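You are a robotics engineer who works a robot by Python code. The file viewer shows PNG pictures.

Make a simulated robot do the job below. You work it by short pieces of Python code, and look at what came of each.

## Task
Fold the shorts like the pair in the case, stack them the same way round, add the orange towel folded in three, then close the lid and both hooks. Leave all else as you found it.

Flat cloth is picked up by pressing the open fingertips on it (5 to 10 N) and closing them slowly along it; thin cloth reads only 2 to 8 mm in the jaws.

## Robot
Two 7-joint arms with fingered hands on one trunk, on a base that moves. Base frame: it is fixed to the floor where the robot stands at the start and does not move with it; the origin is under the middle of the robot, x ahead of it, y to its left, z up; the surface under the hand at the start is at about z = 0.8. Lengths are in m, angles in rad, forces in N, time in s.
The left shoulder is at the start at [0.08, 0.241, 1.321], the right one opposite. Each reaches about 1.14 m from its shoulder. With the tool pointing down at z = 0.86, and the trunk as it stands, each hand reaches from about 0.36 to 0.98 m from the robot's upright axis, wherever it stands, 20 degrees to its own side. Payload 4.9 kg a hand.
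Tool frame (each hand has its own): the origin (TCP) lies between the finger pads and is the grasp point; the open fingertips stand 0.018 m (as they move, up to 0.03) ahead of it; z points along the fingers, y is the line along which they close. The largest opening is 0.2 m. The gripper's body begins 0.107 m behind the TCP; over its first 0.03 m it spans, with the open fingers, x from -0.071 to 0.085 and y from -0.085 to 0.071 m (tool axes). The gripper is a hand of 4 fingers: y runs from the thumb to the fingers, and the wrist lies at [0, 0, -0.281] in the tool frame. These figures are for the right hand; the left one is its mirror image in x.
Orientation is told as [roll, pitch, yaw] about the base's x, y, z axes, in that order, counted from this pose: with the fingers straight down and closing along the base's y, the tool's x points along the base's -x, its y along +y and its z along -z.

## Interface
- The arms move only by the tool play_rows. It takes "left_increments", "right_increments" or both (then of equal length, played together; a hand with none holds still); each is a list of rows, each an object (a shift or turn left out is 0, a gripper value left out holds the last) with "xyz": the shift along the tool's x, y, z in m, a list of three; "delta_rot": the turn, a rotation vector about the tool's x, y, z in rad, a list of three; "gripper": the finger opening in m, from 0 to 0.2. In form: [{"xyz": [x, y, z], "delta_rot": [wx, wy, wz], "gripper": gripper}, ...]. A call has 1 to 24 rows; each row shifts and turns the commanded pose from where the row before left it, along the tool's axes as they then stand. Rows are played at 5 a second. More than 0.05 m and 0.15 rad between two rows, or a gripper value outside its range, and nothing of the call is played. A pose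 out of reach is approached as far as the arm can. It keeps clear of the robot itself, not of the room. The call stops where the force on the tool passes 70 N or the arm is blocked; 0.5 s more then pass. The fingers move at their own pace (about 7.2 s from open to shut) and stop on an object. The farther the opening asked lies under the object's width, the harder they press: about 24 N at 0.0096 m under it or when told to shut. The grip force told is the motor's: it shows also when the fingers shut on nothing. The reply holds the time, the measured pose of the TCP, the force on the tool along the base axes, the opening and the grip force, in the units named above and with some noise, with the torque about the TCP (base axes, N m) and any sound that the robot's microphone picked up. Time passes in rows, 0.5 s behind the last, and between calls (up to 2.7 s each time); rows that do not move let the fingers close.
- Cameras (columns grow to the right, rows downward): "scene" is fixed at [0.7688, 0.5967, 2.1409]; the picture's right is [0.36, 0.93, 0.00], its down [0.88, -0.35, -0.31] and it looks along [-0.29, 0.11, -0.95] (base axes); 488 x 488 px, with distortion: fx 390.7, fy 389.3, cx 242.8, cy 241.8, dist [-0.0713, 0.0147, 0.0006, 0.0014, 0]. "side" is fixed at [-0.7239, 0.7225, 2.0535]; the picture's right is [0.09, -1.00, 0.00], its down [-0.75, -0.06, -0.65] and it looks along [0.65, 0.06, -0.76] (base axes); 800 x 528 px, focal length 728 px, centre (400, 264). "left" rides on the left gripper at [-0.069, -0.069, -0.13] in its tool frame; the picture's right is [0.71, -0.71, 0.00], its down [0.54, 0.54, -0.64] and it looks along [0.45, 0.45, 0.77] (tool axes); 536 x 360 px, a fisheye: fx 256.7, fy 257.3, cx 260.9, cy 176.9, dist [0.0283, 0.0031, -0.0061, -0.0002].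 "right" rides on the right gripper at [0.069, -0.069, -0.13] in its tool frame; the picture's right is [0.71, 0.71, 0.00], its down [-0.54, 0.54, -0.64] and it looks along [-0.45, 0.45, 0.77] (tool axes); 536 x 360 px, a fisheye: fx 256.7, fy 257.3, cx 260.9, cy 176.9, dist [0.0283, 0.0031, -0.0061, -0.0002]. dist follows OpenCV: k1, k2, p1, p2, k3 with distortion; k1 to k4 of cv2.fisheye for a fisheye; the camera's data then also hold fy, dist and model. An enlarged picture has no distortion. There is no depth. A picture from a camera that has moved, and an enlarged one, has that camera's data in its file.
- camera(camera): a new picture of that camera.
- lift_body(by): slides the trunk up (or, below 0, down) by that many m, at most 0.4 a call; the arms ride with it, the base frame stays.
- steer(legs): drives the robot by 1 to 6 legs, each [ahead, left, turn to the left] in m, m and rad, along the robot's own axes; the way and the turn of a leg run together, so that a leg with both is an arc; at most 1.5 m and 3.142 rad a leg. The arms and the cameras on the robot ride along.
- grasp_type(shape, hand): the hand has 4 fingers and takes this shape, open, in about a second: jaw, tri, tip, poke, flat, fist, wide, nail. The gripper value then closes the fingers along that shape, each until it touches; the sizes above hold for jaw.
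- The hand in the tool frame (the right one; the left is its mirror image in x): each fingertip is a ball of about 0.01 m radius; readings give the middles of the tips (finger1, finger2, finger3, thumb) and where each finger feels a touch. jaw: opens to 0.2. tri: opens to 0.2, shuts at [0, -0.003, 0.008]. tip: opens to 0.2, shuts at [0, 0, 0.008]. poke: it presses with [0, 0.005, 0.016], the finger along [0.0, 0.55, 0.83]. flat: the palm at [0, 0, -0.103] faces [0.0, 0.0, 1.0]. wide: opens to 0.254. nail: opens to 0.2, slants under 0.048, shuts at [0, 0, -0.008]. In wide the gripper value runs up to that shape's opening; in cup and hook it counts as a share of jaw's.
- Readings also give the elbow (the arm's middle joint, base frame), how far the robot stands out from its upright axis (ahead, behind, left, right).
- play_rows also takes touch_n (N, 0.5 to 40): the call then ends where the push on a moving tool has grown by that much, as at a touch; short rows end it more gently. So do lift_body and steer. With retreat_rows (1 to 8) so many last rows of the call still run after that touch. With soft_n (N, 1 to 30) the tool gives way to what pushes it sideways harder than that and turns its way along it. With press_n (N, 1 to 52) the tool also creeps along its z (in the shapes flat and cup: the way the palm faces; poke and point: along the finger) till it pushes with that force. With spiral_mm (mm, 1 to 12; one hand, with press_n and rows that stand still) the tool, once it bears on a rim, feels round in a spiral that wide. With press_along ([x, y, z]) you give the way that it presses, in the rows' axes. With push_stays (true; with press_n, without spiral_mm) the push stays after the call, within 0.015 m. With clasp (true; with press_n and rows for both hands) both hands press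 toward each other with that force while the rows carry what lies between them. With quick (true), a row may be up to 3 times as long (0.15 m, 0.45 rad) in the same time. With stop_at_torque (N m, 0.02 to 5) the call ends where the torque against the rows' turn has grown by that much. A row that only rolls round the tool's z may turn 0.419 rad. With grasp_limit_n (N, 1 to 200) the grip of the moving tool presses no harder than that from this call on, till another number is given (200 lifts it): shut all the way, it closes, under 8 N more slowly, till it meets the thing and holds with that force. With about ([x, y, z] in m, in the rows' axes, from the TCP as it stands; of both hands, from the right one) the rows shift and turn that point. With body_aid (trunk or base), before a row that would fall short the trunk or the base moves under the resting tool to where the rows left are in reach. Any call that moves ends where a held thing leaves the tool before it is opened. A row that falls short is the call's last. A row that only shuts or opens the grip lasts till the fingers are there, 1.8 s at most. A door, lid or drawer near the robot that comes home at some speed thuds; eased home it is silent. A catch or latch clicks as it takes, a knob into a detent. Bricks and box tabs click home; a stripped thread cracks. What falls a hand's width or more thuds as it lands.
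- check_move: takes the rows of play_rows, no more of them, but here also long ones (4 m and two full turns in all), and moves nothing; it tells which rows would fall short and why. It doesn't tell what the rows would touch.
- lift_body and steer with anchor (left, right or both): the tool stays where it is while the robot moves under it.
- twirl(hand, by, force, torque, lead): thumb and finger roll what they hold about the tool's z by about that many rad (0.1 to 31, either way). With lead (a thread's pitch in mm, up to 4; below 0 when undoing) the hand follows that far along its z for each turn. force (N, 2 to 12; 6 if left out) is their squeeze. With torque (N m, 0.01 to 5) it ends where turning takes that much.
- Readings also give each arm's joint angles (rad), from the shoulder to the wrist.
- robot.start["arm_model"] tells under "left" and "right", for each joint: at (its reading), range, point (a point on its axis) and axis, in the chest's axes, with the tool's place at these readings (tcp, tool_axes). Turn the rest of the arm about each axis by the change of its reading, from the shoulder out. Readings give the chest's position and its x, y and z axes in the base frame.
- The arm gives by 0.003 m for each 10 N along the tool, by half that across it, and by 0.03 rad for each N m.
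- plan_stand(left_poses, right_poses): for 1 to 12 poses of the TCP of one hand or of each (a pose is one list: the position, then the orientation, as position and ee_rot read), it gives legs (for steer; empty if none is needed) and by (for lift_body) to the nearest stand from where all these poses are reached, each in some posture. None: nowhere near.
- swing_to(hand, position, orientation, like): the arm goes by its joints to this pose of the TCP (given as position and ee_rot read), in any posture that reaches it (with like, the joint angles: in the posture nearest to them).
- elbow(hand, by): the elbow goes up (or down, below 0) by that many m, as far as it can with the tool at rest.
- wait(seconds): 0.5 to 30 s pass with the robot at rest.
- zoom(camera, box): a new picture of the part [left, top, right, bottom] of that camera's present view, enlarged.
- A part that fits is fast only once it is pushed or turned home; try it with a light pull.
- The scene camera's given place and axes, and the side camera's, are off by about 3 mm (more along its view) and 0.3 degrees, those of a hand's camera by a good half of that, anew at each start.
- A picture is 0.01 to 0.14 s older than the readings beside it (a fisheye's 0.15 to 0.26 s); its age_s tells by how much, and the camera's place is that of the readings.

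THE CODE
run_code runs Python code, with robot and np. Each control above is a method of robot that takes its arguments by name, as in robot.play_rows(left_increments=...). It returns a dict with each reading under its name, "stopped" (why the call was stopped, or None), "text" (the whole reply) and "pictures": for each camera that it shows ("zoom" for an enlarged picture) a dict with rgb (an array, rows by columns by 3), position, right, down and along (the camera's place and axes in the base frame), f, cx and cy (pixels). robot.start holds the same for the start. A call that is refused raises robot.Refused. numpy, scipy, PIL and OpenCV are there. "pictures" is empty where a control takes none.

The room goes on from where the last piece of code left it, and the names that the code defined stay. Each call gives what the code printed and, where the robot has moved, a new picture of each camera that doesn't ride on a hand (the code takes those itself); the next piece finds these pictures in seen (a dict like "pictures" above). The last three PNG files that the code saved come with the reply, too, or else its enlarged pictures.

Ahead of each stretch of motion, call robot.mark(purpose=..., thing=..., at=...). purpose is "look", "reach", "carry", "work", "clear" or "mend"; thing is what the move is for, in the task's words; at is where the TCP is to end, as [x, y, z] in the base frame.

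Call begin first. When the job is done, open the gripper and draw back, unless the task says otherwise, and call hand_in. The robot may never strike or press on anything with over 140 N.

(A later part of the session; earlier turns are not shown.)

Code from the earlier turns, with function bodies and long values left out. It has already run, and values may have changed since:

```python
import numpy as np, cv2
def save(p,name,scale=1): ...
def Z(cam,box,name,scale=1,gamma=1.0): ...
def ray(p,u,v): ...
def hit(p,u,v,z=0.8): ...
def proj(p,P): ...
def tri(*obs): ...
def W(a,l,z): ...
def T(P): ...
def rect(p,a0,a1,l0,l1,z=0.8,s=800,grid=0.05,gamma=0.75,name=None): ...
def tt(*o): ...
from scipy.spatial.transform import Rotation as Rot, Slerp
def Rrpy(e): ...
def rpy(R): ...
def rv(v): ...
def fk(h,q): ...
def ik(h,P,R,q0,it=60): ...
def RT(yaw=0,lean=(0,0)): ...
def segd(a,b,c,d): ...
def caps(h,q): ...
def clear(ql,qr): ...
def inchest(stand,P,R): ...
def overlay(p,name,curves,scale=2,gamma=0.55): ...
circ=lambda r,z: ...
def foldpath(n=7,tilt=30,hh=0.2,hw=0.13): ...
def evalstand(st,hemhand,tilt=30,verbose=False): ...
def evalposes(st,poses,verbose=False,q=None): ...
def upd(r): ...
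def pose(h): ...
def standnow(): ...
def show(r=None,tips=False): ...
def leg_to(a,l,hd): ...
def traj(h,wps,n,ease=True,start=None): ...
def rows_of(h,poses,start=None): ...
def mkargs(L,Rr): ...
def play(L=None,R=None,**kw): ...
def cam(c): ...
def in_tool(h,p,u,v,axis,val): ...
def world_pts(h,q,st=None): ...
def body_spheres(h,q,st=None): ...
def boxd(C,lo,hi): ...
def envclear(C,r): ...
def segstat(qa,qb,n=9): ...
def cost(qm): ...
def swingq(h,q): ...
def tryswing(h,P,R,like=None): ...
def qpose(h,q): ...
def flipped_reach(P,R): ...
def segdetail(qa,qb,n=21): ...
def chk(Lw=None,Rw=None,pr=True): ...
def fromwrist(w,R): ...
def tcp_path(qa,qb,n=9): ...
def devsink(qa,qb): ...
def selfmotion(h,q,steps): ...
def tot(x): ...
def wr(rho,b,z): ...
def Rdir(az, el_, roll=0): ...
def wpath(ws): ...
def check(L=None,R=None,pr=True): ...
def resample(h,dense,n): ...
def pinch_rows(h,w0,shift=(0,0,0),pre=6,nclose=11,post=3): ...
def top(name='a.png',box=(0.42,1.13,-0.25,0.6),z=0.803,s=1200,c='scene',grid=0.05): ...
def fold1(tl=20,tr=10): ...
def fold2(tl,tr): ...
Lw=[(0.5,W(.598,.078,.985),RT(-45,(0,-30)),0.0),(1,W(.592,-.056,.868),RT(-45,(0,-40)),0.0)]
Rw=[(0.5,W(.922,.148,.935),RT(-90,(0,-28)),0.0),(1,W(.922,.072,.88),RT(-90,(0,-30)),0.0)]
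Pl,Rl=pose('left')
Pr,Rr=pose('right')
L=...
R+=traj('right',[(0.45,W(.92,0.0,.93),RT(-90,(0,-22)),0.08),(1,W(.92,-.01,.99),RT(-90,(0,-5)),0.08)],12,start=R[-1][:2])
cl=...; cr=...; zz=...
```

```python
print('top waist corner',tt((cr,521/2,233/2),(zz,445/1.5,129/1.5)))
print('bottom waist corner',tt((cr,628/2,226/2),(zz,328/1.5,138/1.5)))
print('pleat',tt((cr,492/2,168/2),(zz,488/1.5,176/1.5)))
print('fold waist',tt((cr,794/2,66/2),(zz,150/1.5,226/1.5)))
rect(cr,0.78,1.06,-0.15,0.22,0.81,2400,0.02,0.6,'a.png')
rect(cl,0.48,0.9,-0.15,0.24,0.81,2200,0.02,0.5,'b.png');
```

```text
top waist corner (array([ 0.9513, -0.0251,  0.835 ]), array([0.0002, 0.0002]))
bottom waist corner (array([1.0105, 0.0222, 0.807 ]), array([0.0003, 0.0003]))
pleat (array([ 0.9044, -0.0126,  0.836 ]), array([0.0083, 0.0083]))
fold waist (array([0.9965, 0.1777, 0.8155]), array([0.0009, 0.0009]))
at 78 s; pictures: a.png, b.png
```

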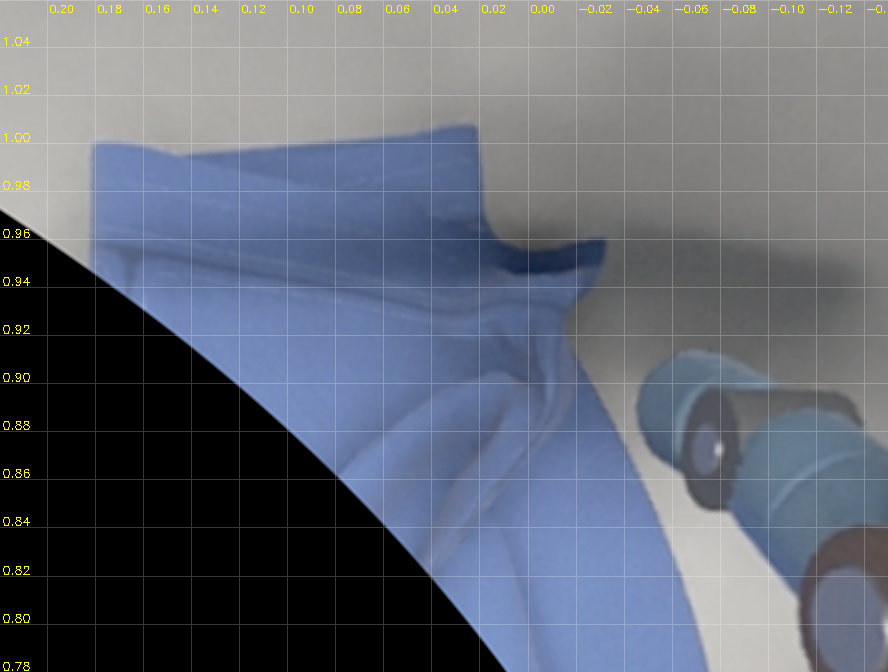

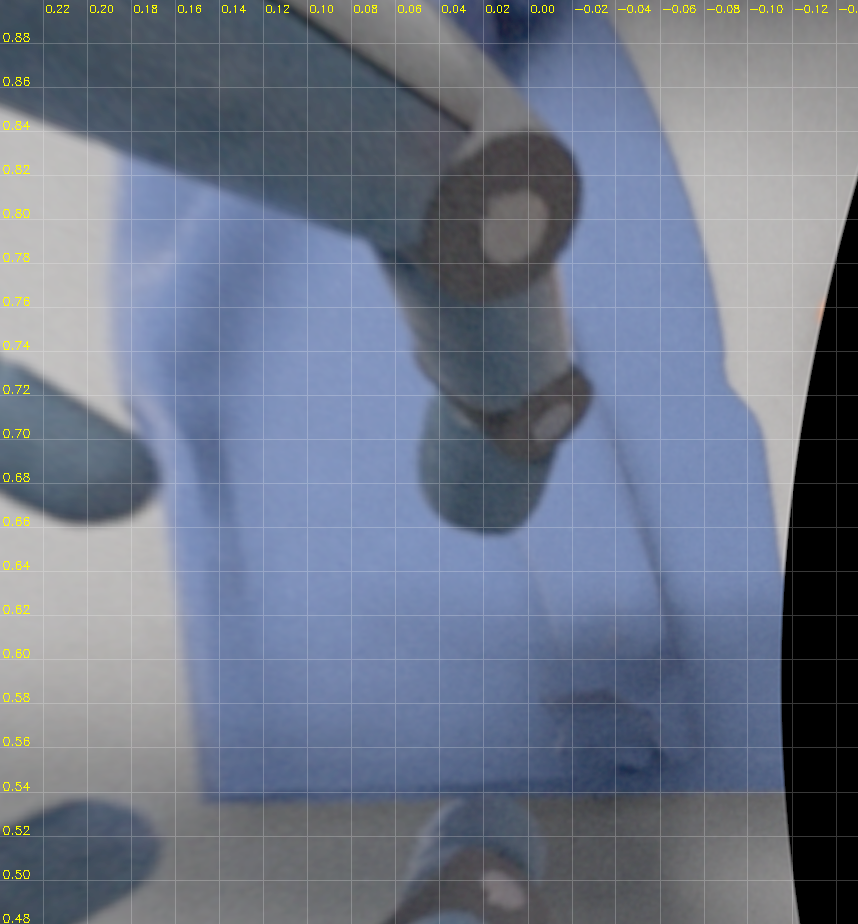

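```python
robot.mark(purpose='mend',thing='shorts',at=list(map(float,W(.632,.066,.85))))
nn=np.array([-0.305,0.952]);M=np.array([.655,-.006]);c=M+0.0752*nn
RLs=RT(-117.3,tuple(-10*nn))
L=traj('left',[(0.65,W(c[0],c[1],.90),RLs,0.2),(1,W(c[0],c[1],.853),RLs,0.2)],22)
RRs=RT(-106,(7.5*0.276,7.5*0.961))
R=traj('right',[(0.65,W(.934,.002,.88),RRs,0.006),(1,W(.934,.002,.834),RRs,0.006)],22)
if check(L,R):
    play(L,R);show(tips=True)
    cl=cam('left');cr=cam('right');save(cl,'l.png',2);save(cr,'r.png',2)
    zz=Z('side',[420,110,680,310],'z.png',1.5,0.6)
```

```text
check: every row is in reach
t 83.5 stopped None stand [ 0.169 -0.072  7.793  1.321]
  left T [0.6321 0.0649 0.8534] zT [-0.06  0.16 -0.99] yT [ 0.89 -0.44 -0.12] F [-2.3 -1.1 -0.7] w 0.1988 gf 0.1 q [ 0.46  1.55 -2.02  2.11  1.36 -1.36  1.07] elb [0.6  0.4  1.29]
    tips [[-0.1097, 0.0, 0.0075], [0.0007, 0.1091, 0.0074], [0.1102, 0.0001, 0.0077], [0.0003, -0.1092, 0.0079]]
  right T [0.9342 0.0013 0.834 ] zT [-0.04 -0.13 -0.99] yT [ 0.96 -0.27  0.  ] F [-0.1 -1.3  1. ] w 0.0051 gf 0.0 q [ 0.22  1.11 -1.32  1.13  1.01 -1.7   1.27] elb [ 0.68 -0.29  1.13]
    tips [[0.1465, 0.0001, -0.0131], [0.0001, 0.0128, 0.007], [-0.1455, 0.0001, -0.0131], [-0.0003, -0.0132, 0.0096]]
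  | left joints allow a turn about the tool's z of: [4.014, -2.094]
  | right joints allow a turn about the tool's z of: [1.92, -4.363]
at 84 s; pictures: scene, side, l.png, r.png, z.png
```

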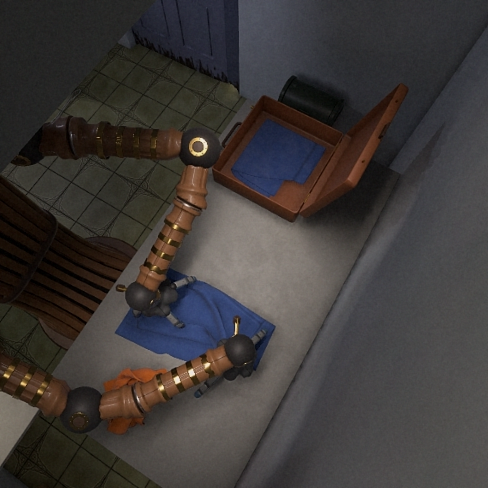

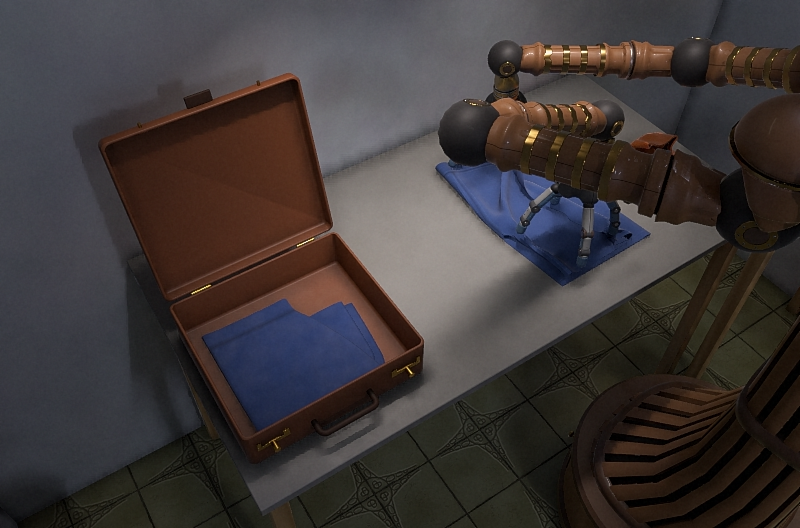

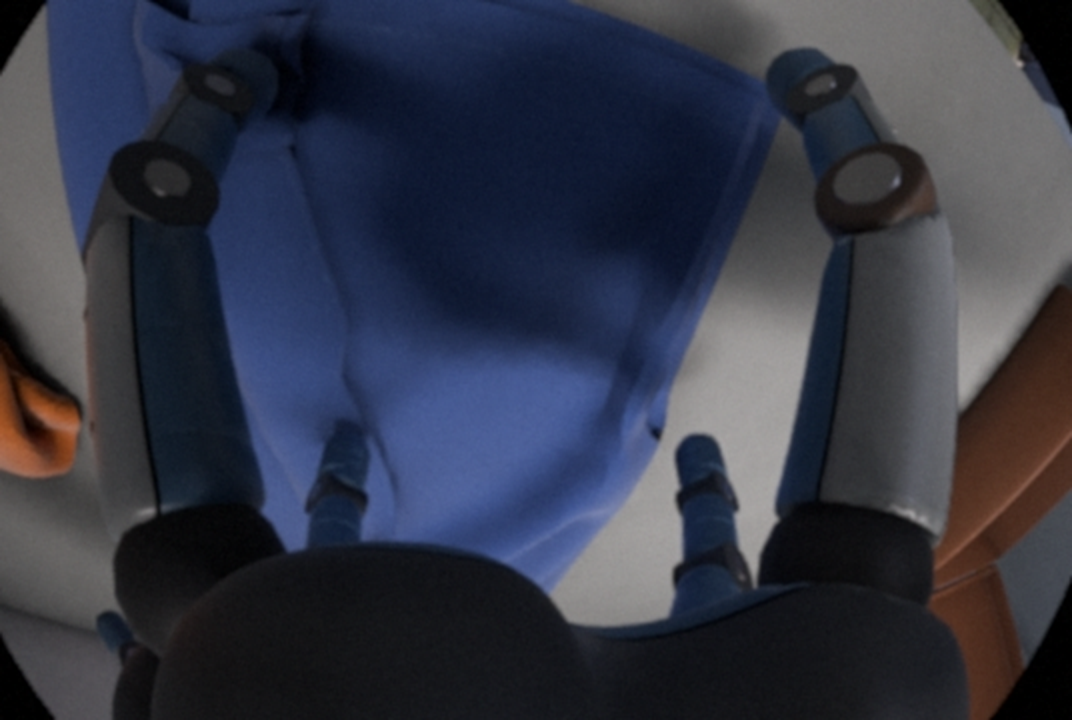

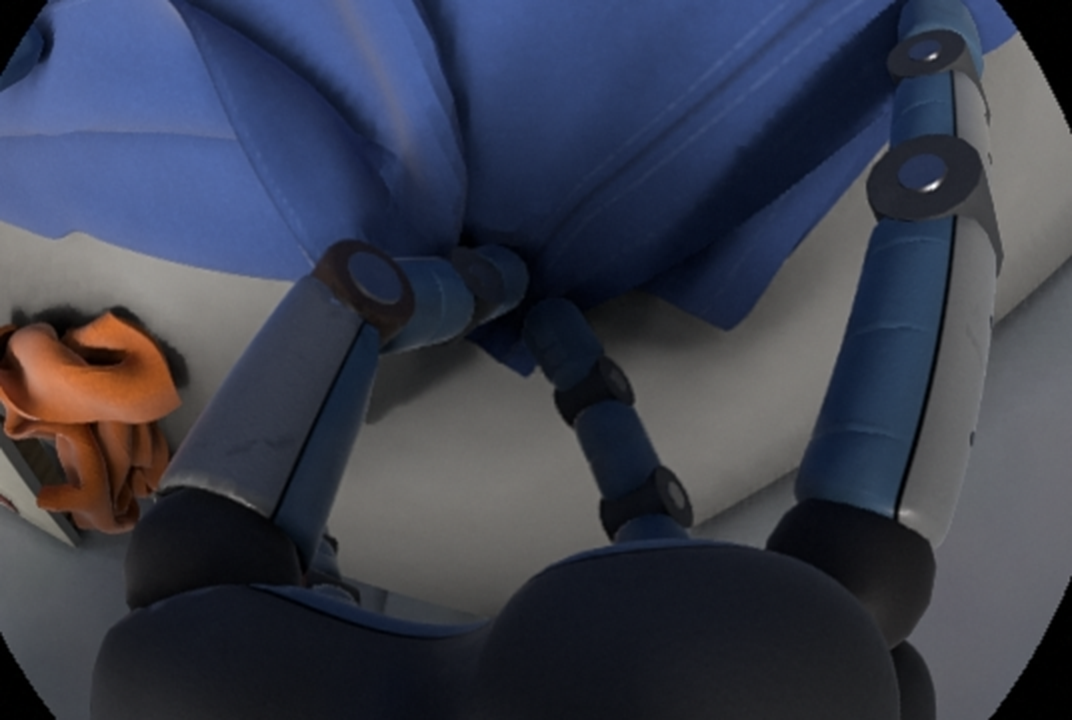

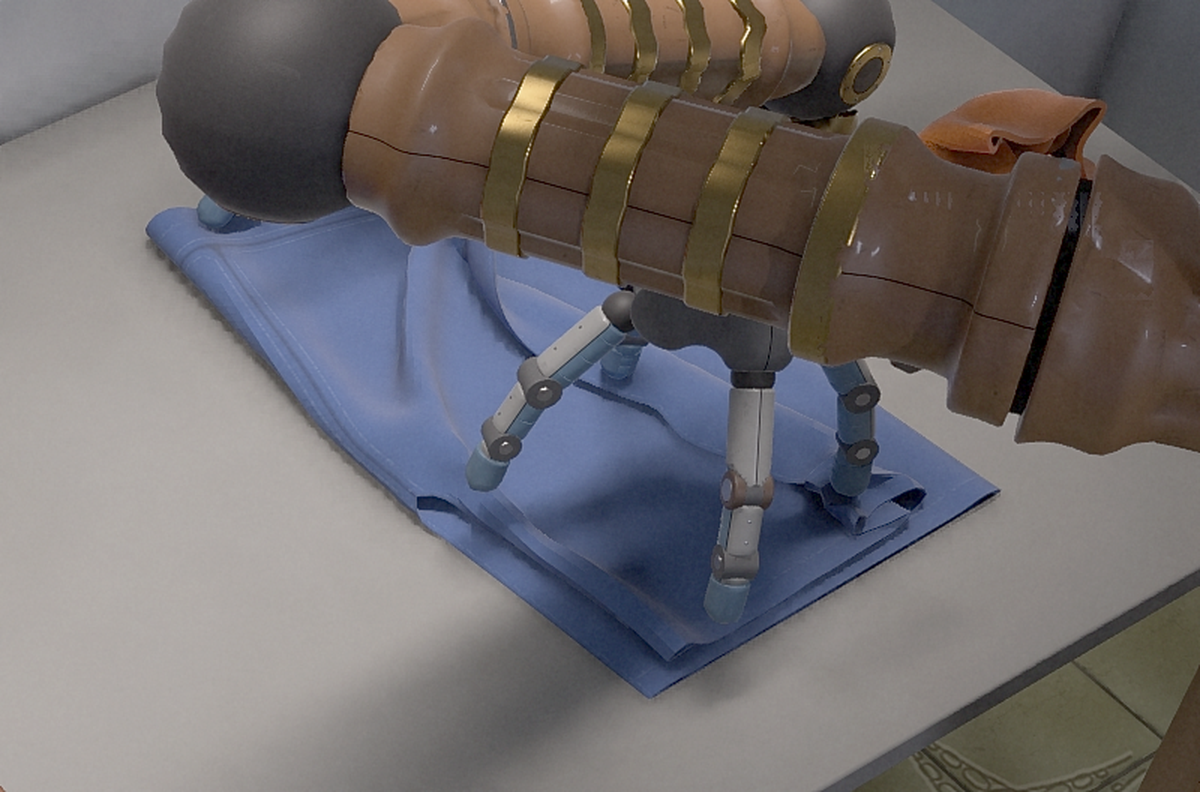

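```python
def stroke(h,d,n,pre=4,post=0,Rend=None,g=None):
    P,R_=pose(h);out=[(P,R_,g)]*pre
    Rs=Slerp([0,1],Rot.from_matrix([R_,R_ if Rend is None else Rend]))
    for k in range(1,n+1): out.append((P+W(*d)*k/n,Rs(k/n).as_matrix(),g))
    return out+[out[-1]]*post
def looks(hands=('left','right'),box=[420,110,680,310]):
    global cl,cr,zz
    if 'left' in hands: cl=cam('left');save((255*(cl['rgb']/255.)**0.6).astype(np.uint8),'l.png',2)
    if 'right' in hands: cr=cam('right');save((255*(cr['rgb']/255.)**0.7).astype(np.uint8),'r.png',2)
    if box: zz=Z('side',box,'z.png',1.5,0.6)
robot.mark(purpose='work',thing='shorts',at=list(map(float,W(.634,-.015,.842))))
play(stroke('left',(0.001,-0.045,0),9,pre=5),stroke('right',(0.028,0.018,0),9,pre=5,Rend=RT(-97,(7.5*0.12,7.5*0.99))),press_n=3.5);show(tips=True)
looks()
```

```text
t 86.9 stopped None stand [ 0.169 -0.072  7.793  1.321]
  left T [0.632  0.0222 0.8371] zT [-0.05  0.16 -0.99] yT [ 0.89 -0.44 -0.11] F [-1.3  2.6  2.4] w 0.1999 gf 0.1 q [ 0.37  1.49 -2.01  2.05  1.34 -1.38  1.13] elb [0.61 0.36 1.27]
    tips [[-0.1097, 0.0, 0.0075], [0.0003, 0.1099, 0.0084], [0.1102, 0.0001, 0.0077], [0.0003, -0.1092, 0.0079]]
  right T [0.9609 0.0181 0.8225] zT [-0.02 -0.13 -0.99] yT [ 0.99 -0.13 -0.  ] F [-3.  -2.1  5.1] w 0.0066 gf 0.1 q [ 0.13  1.14 -1.32  0.96  1.01 -1.63  1.06] elb [ 0.69 -0.25  1.14]
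    tips [[0.1463, 0.0002, -0.0136], [0.0001, 0.0128, 0.007], [-0.1455, 0.0001, -0.0131], [-0.0002, -0.0134, 0.0076]]
  | left joints allow a turn about the tool's z of: [4.014, -2.094]
  | right joints allow a turn about the tool's z of: [2.094, -4.014]
at 87 s; pictures: scene, side, l.png, r.png, z.png
```

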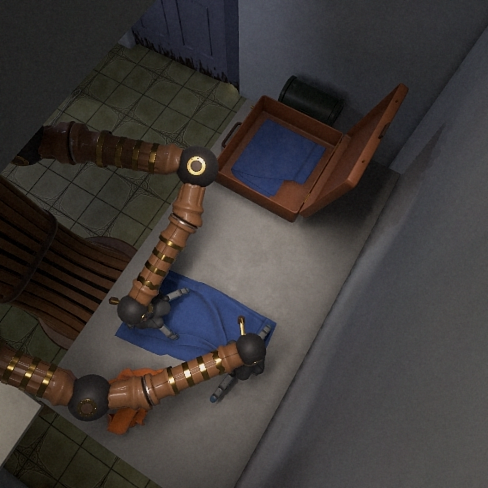

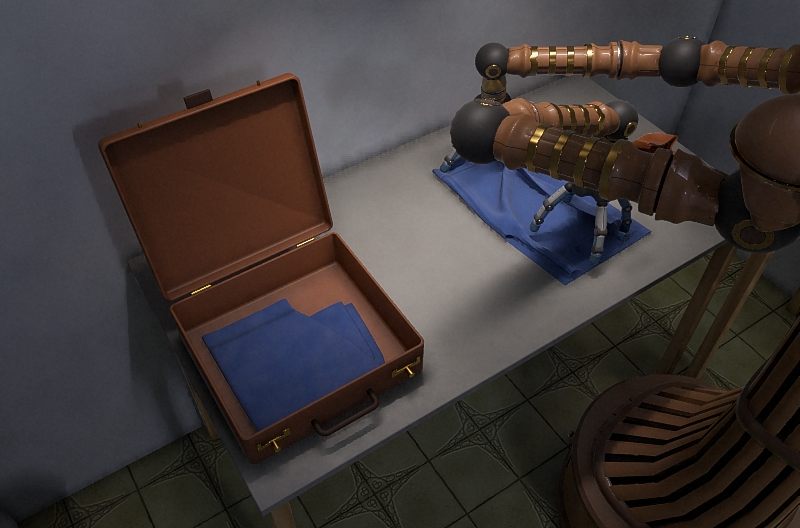

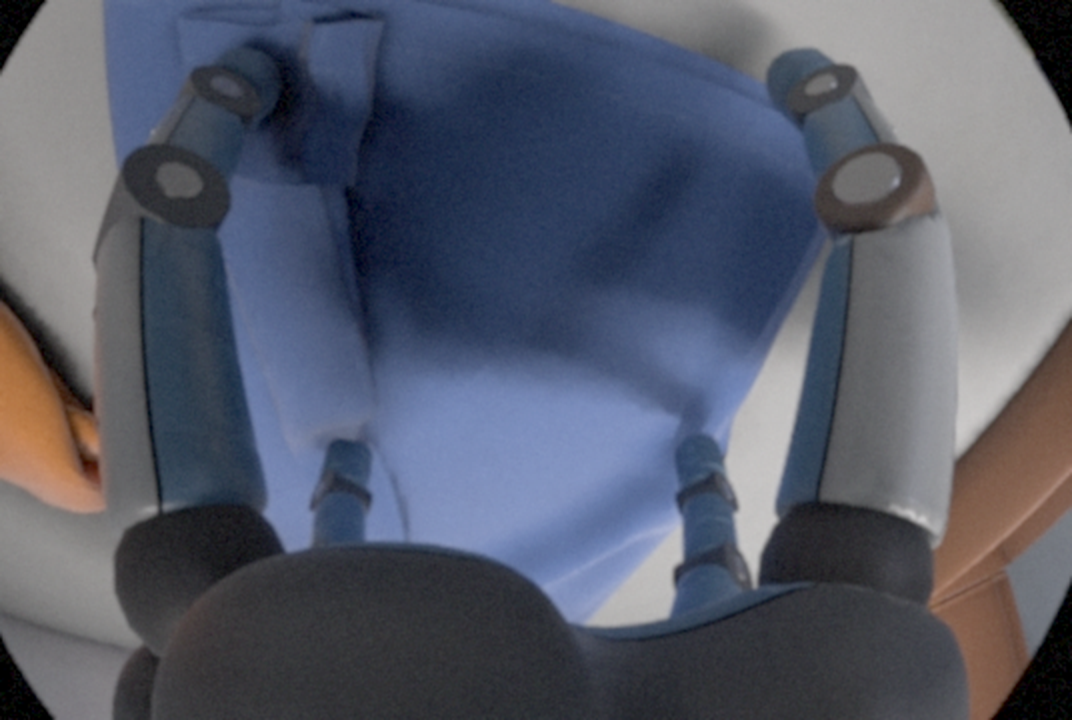

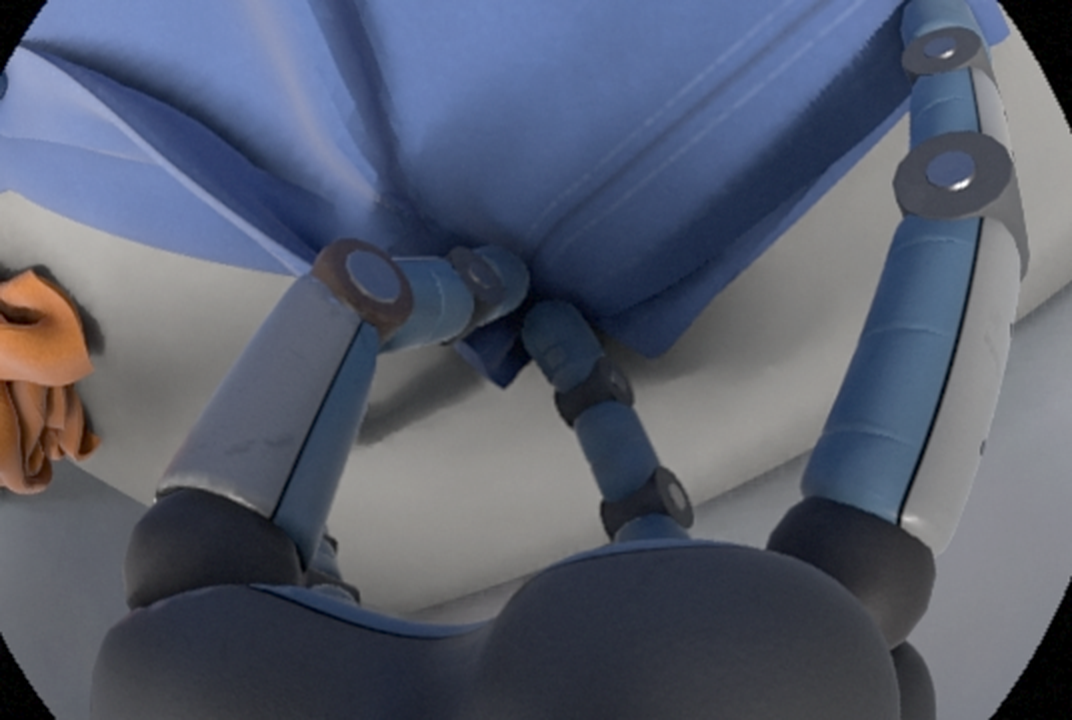

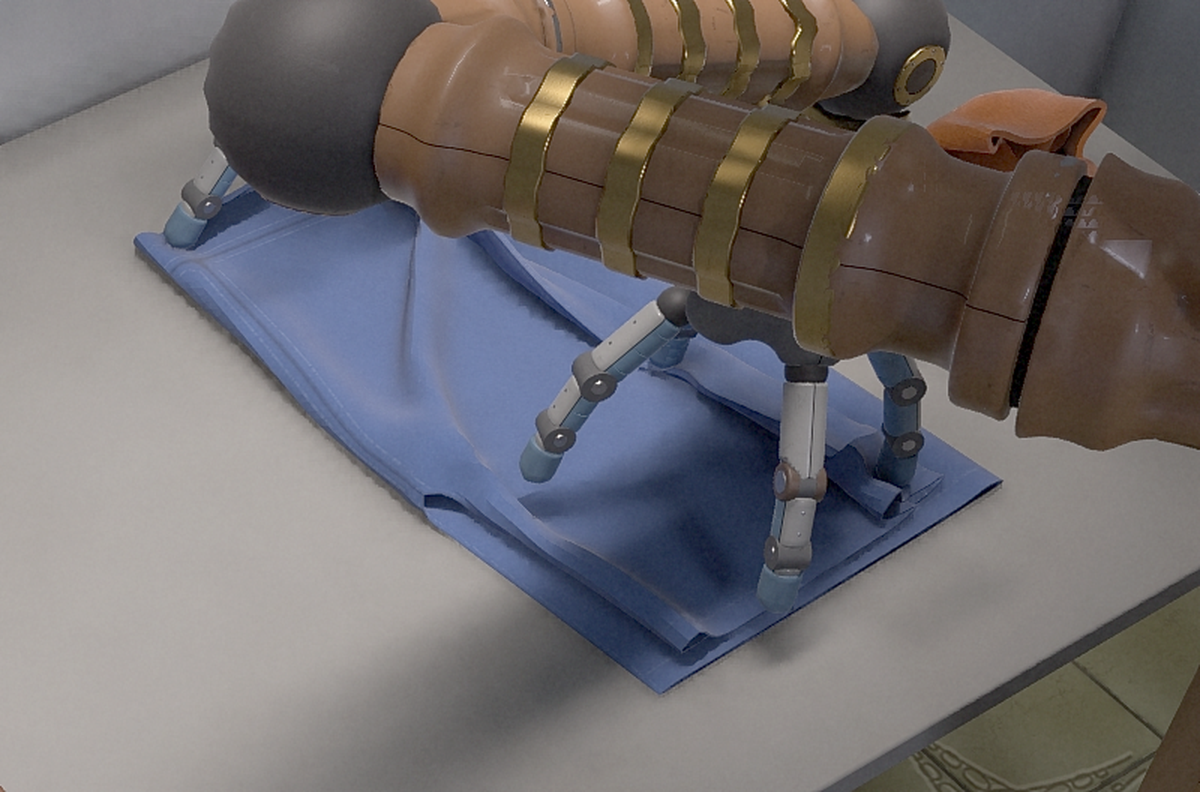

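```python
play(stroke('left',(0.0,-0.042,0),8,pre=0),stroke('right',(0.028,0.02,0),8,pre=0,Rend=RT(-90,(0,7.5))),press_n=3.0);show()
rect(cam('left'),0.48,0.9,-0.18,0.24,0.81,2200,0.02,0.5,'b.png')
looks()
```

```text
t 89.2 stopped None stand [ 0.169 -0.072  7.793  1.321]
  left T [ 0.6318 -0.0189  0.8352] zT [-0.05  0.15 -0.99] yT [ 0.89 -0.44 -0.11] F [0.6 3.1 6. ] w 0.1996 gf 0.0 q [ 0.29  1.46 -1.98  2.    1.34 -1.4   1.16] elb [0.63 0.33 1.26]
  right T [0.9884 0.038  0.824 ] zT [-0.   -0.13 -0.99] yT [ 1.  0. -0.] F [-4.5 -2.7  3.8] w 0.0066 gf 0.1 q [ 0.02  1.19 -1.3   0.76  1.03 -1.57  0.86] elb [ 0.69 -0.21  1.16]
  | left joints allow a turn about the tool's z of: [4.189, -1.92]
  | right joints allow a turn about the tool's z of: [2.269, -3.84]
at 90 s; pictures: scene, side, l.png, r.png, z.png
```

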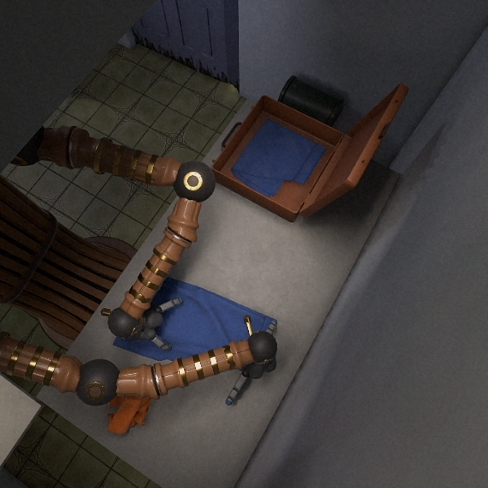

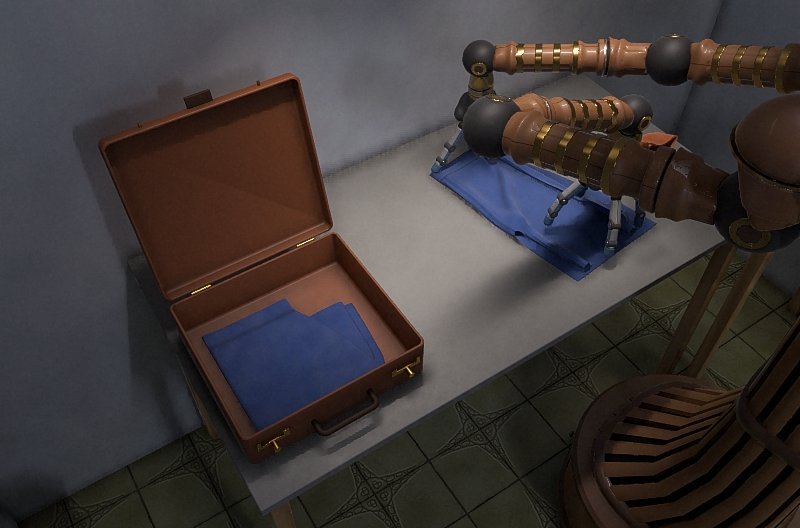

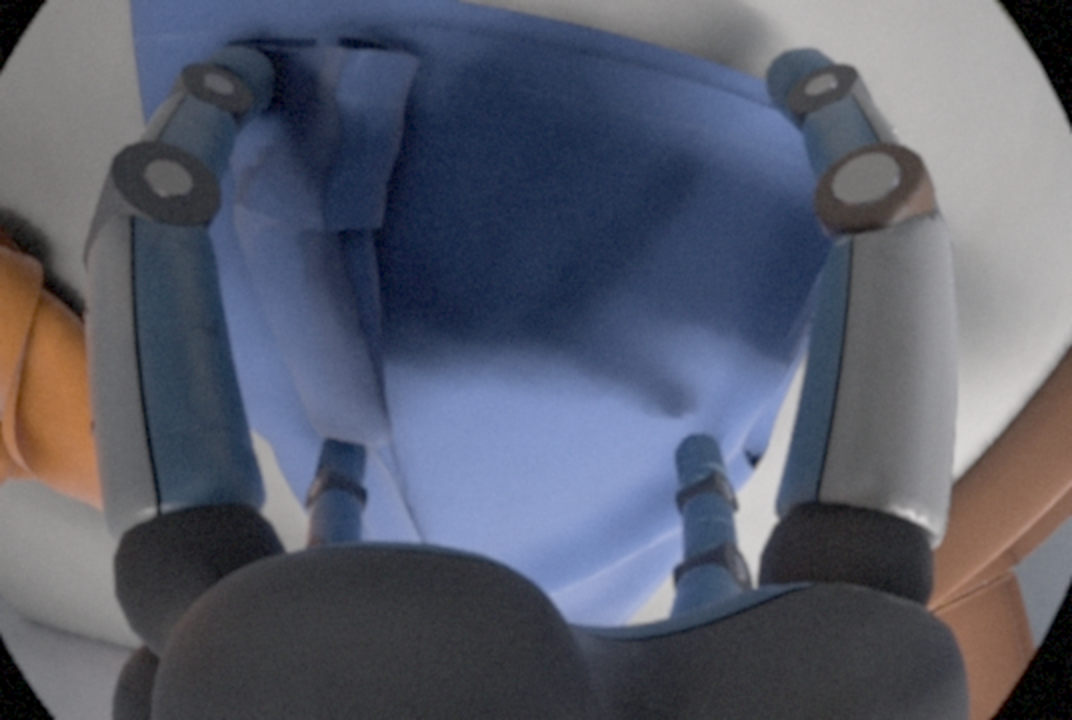

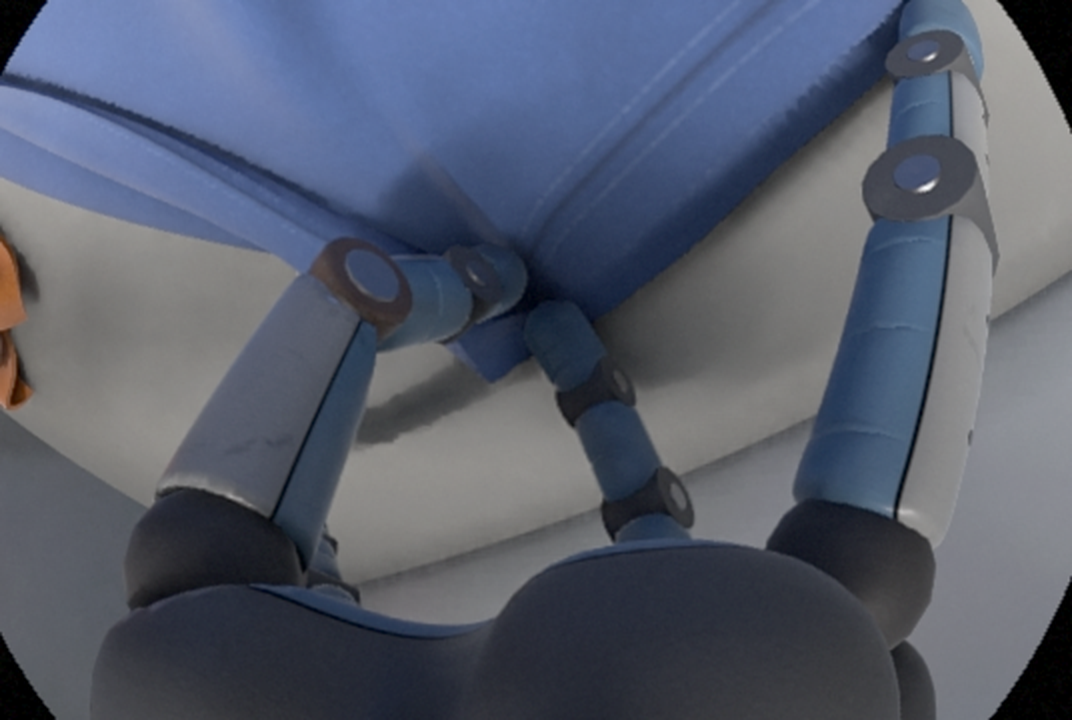

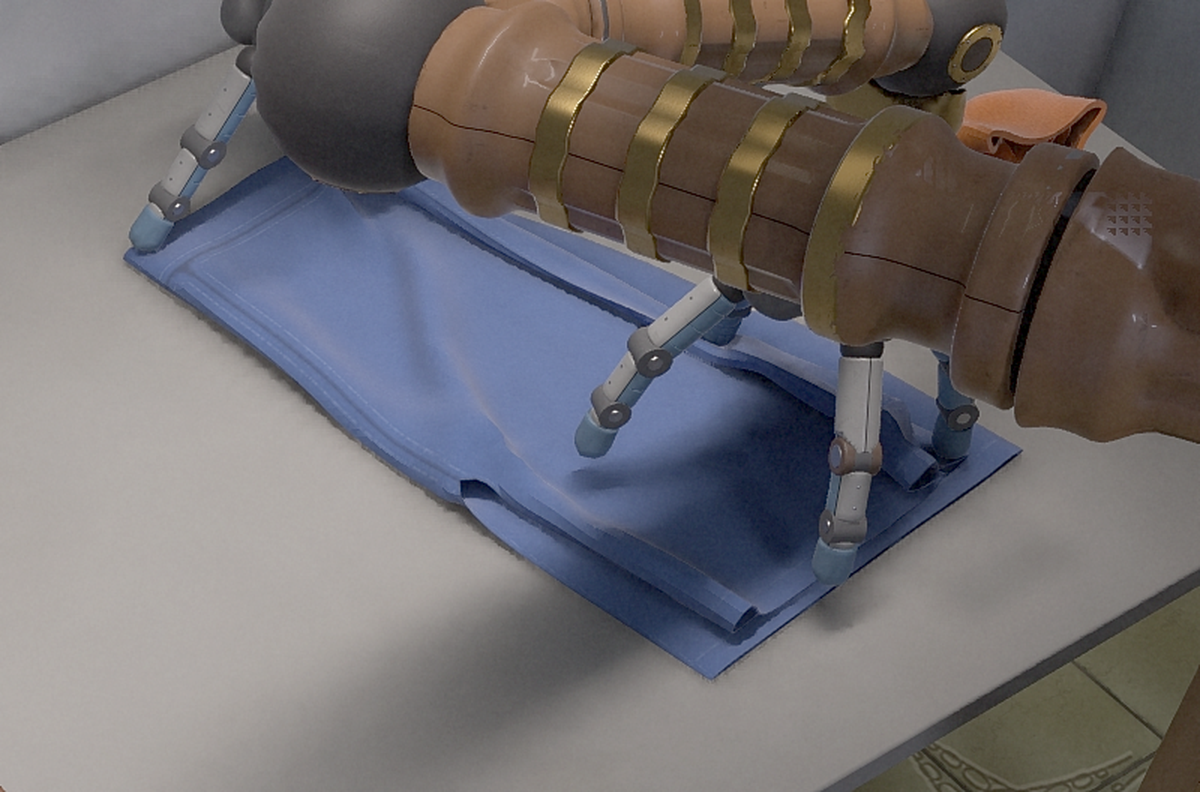

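```python
robot.mark(purpose='clear',thing='shorts',at=list(map(float,W(.62,.0,.93))))
Pl,Rl=pose('left');Pr,Rr=pose('right')
L=traj('left',[(0.4,Pl+W(0,0,.035),Rl,None),(1,W(.625,0.0,.93),RT(-115),None)],10)
R=traj('right',[(0.4,Pr+W(0,0,.035),Rr,None),(1,W(.985,0.02,.93),RT(-90),None)],10)
if check(L,R):
    play(L,R);show()
    looks(('right',));cl=cam('left');rect(cl,0.48,0.9,-0.2,0.22,0.81,2200,0.02,0.5,'b.png')
```

```text
check: every row is in reach
t 92.1 stopped None stand [ 0.169 -0.072  7.793  1.321]
  left T [ 0.6256 -0.0012  0.9282] zT [-0.    0.02 -1.  ] yT [ 0.9  -0.43 -0.01] F [-1.2 -2.4 -0.6] w 0.1999 gf 0.0 q [ 0.47  1.55 -1.84  2.21  1.4  -1.39  1.18] elb [0.6 0.4 1.3]
  right T [0.9851 0.0205 0.9289] zT [ 0.01 -0.   -1.  ] yT [1. 0. 0.] F [ 0.5  2.3 -1.6] w 0.0065 gf 0.0 q [ 0.2   1.22 -1.22  1.09  1.09 -1.7   0.93] elb [ 0.7  -0.29  1.18]
  | left joints allow a turn about the tool's z of: [4.189, -1.92]
  | right joints allow a turn about the tool's z of: [2.269, -3.84]
at 92 s; pictures: scene, side, r.png, z.png, b.png
```

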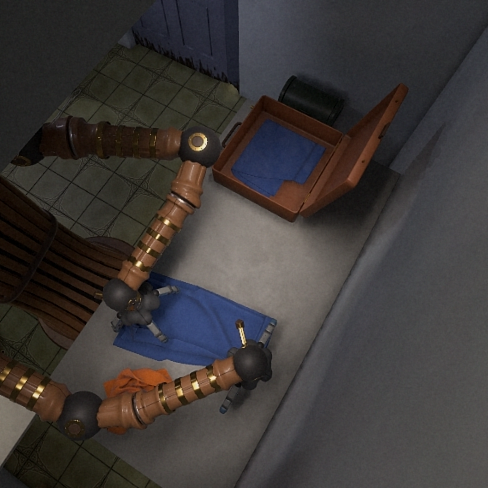

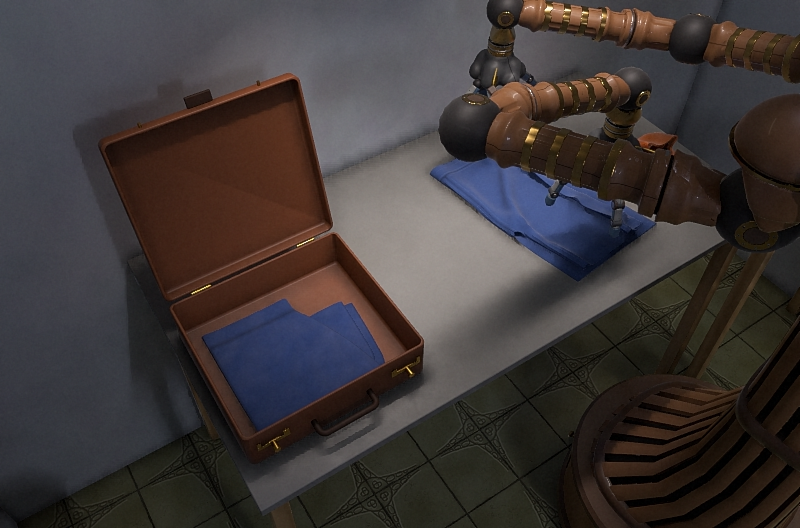

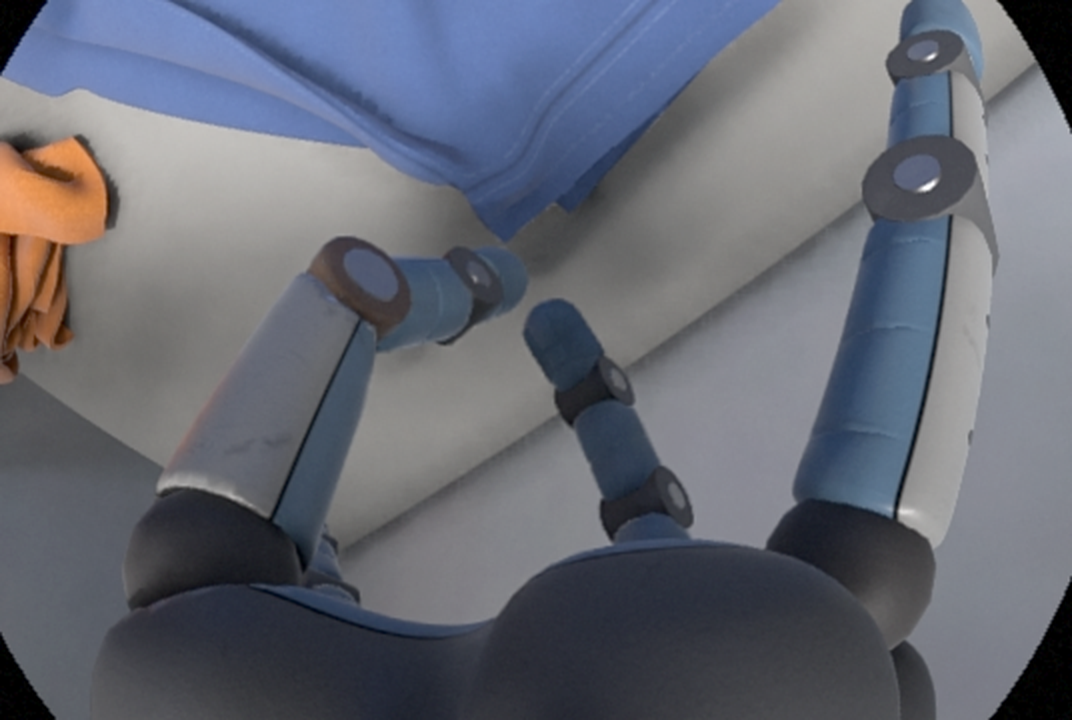

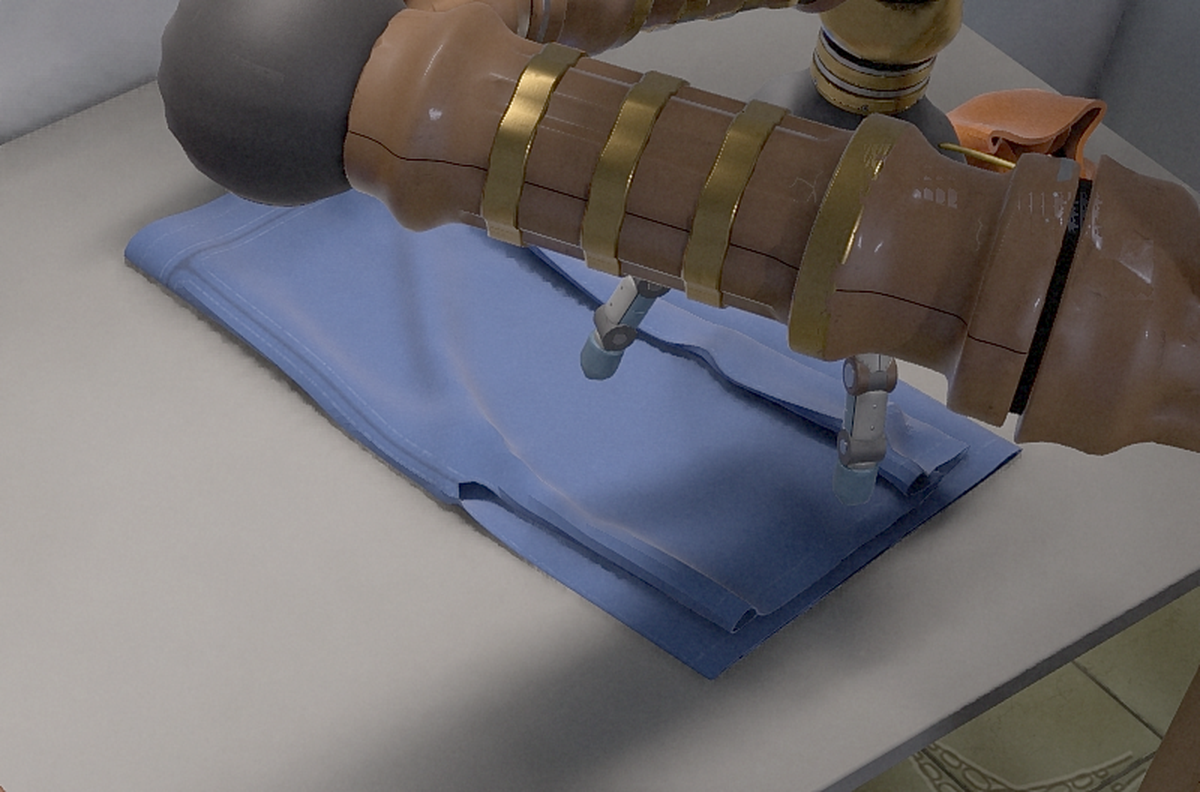

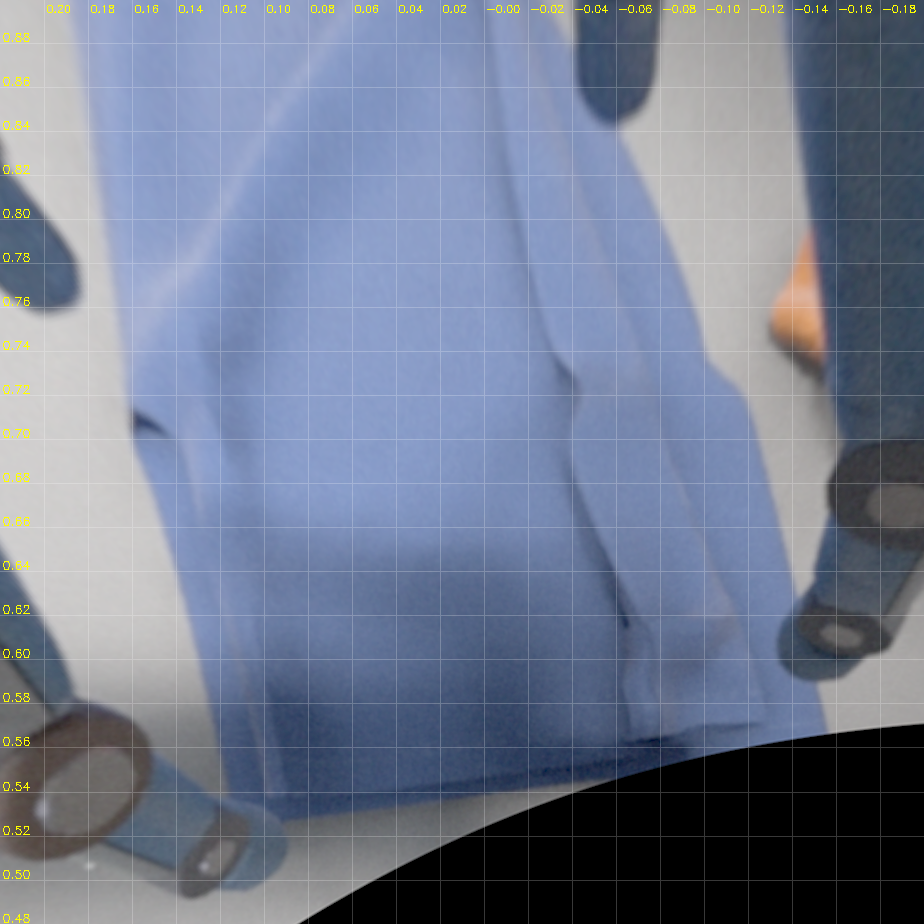

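```python
robot.mark(purpose='mend',thing='shorts',at=list(map(float,W(.66,-.05,.84))))
an=np.radians(13);nn=np.array([-np.sin(an),np.cos(an)]);M=np.array([.6765,-.022]);c=M+0.0752*nn
RLs=RT(-135+13,tuple(-10*nn))
L=traj('left',[(0.6,W(c[0],c[1]+0.002,.875),RLs,None),(1,W(c[0],c[1],.8404),RLs,None)],10)
L+=[(W(c[0],c[1]-0.06*k/10,.8404),RLs,None) for k in range(1,11)]
if check(L):
    play(L);show()
    looks(('left',))
```

```text
check: every row is in reach
t 96.5 stopped None stand [ 0.169 -0.072  7.793  1.32 ]
  left T [ 0.6589 -0.0093  0.8402] zT [-0.04  0.16 -0.99] yT [ 0.84 -0.52 -0.12] F [-2.4 -0.   0.7] w 0.1999 gf 0.2 q [ 0.3   1.47 -1.96  1.96  1.36 -1.41  1.  ] elb [0.63 0.33 1.26]
  right T [0.9852 0.0202 0.9289] zT [ 0.01 -0.   -1.  ] yT [1. 0. 0.] F [-1.4  1.7 -0.7] w 0.0065 gf 0.1 q [ 0.2   1.22 -1.22  1.09  1.09 -1.7   0.93] elb [ 0.7  -0.29  1.18]
  | left joints allow a turn about the tool's z of: [4.014, -2.269]
at 97 s; pictures: scene, side, l.png, z.png
```

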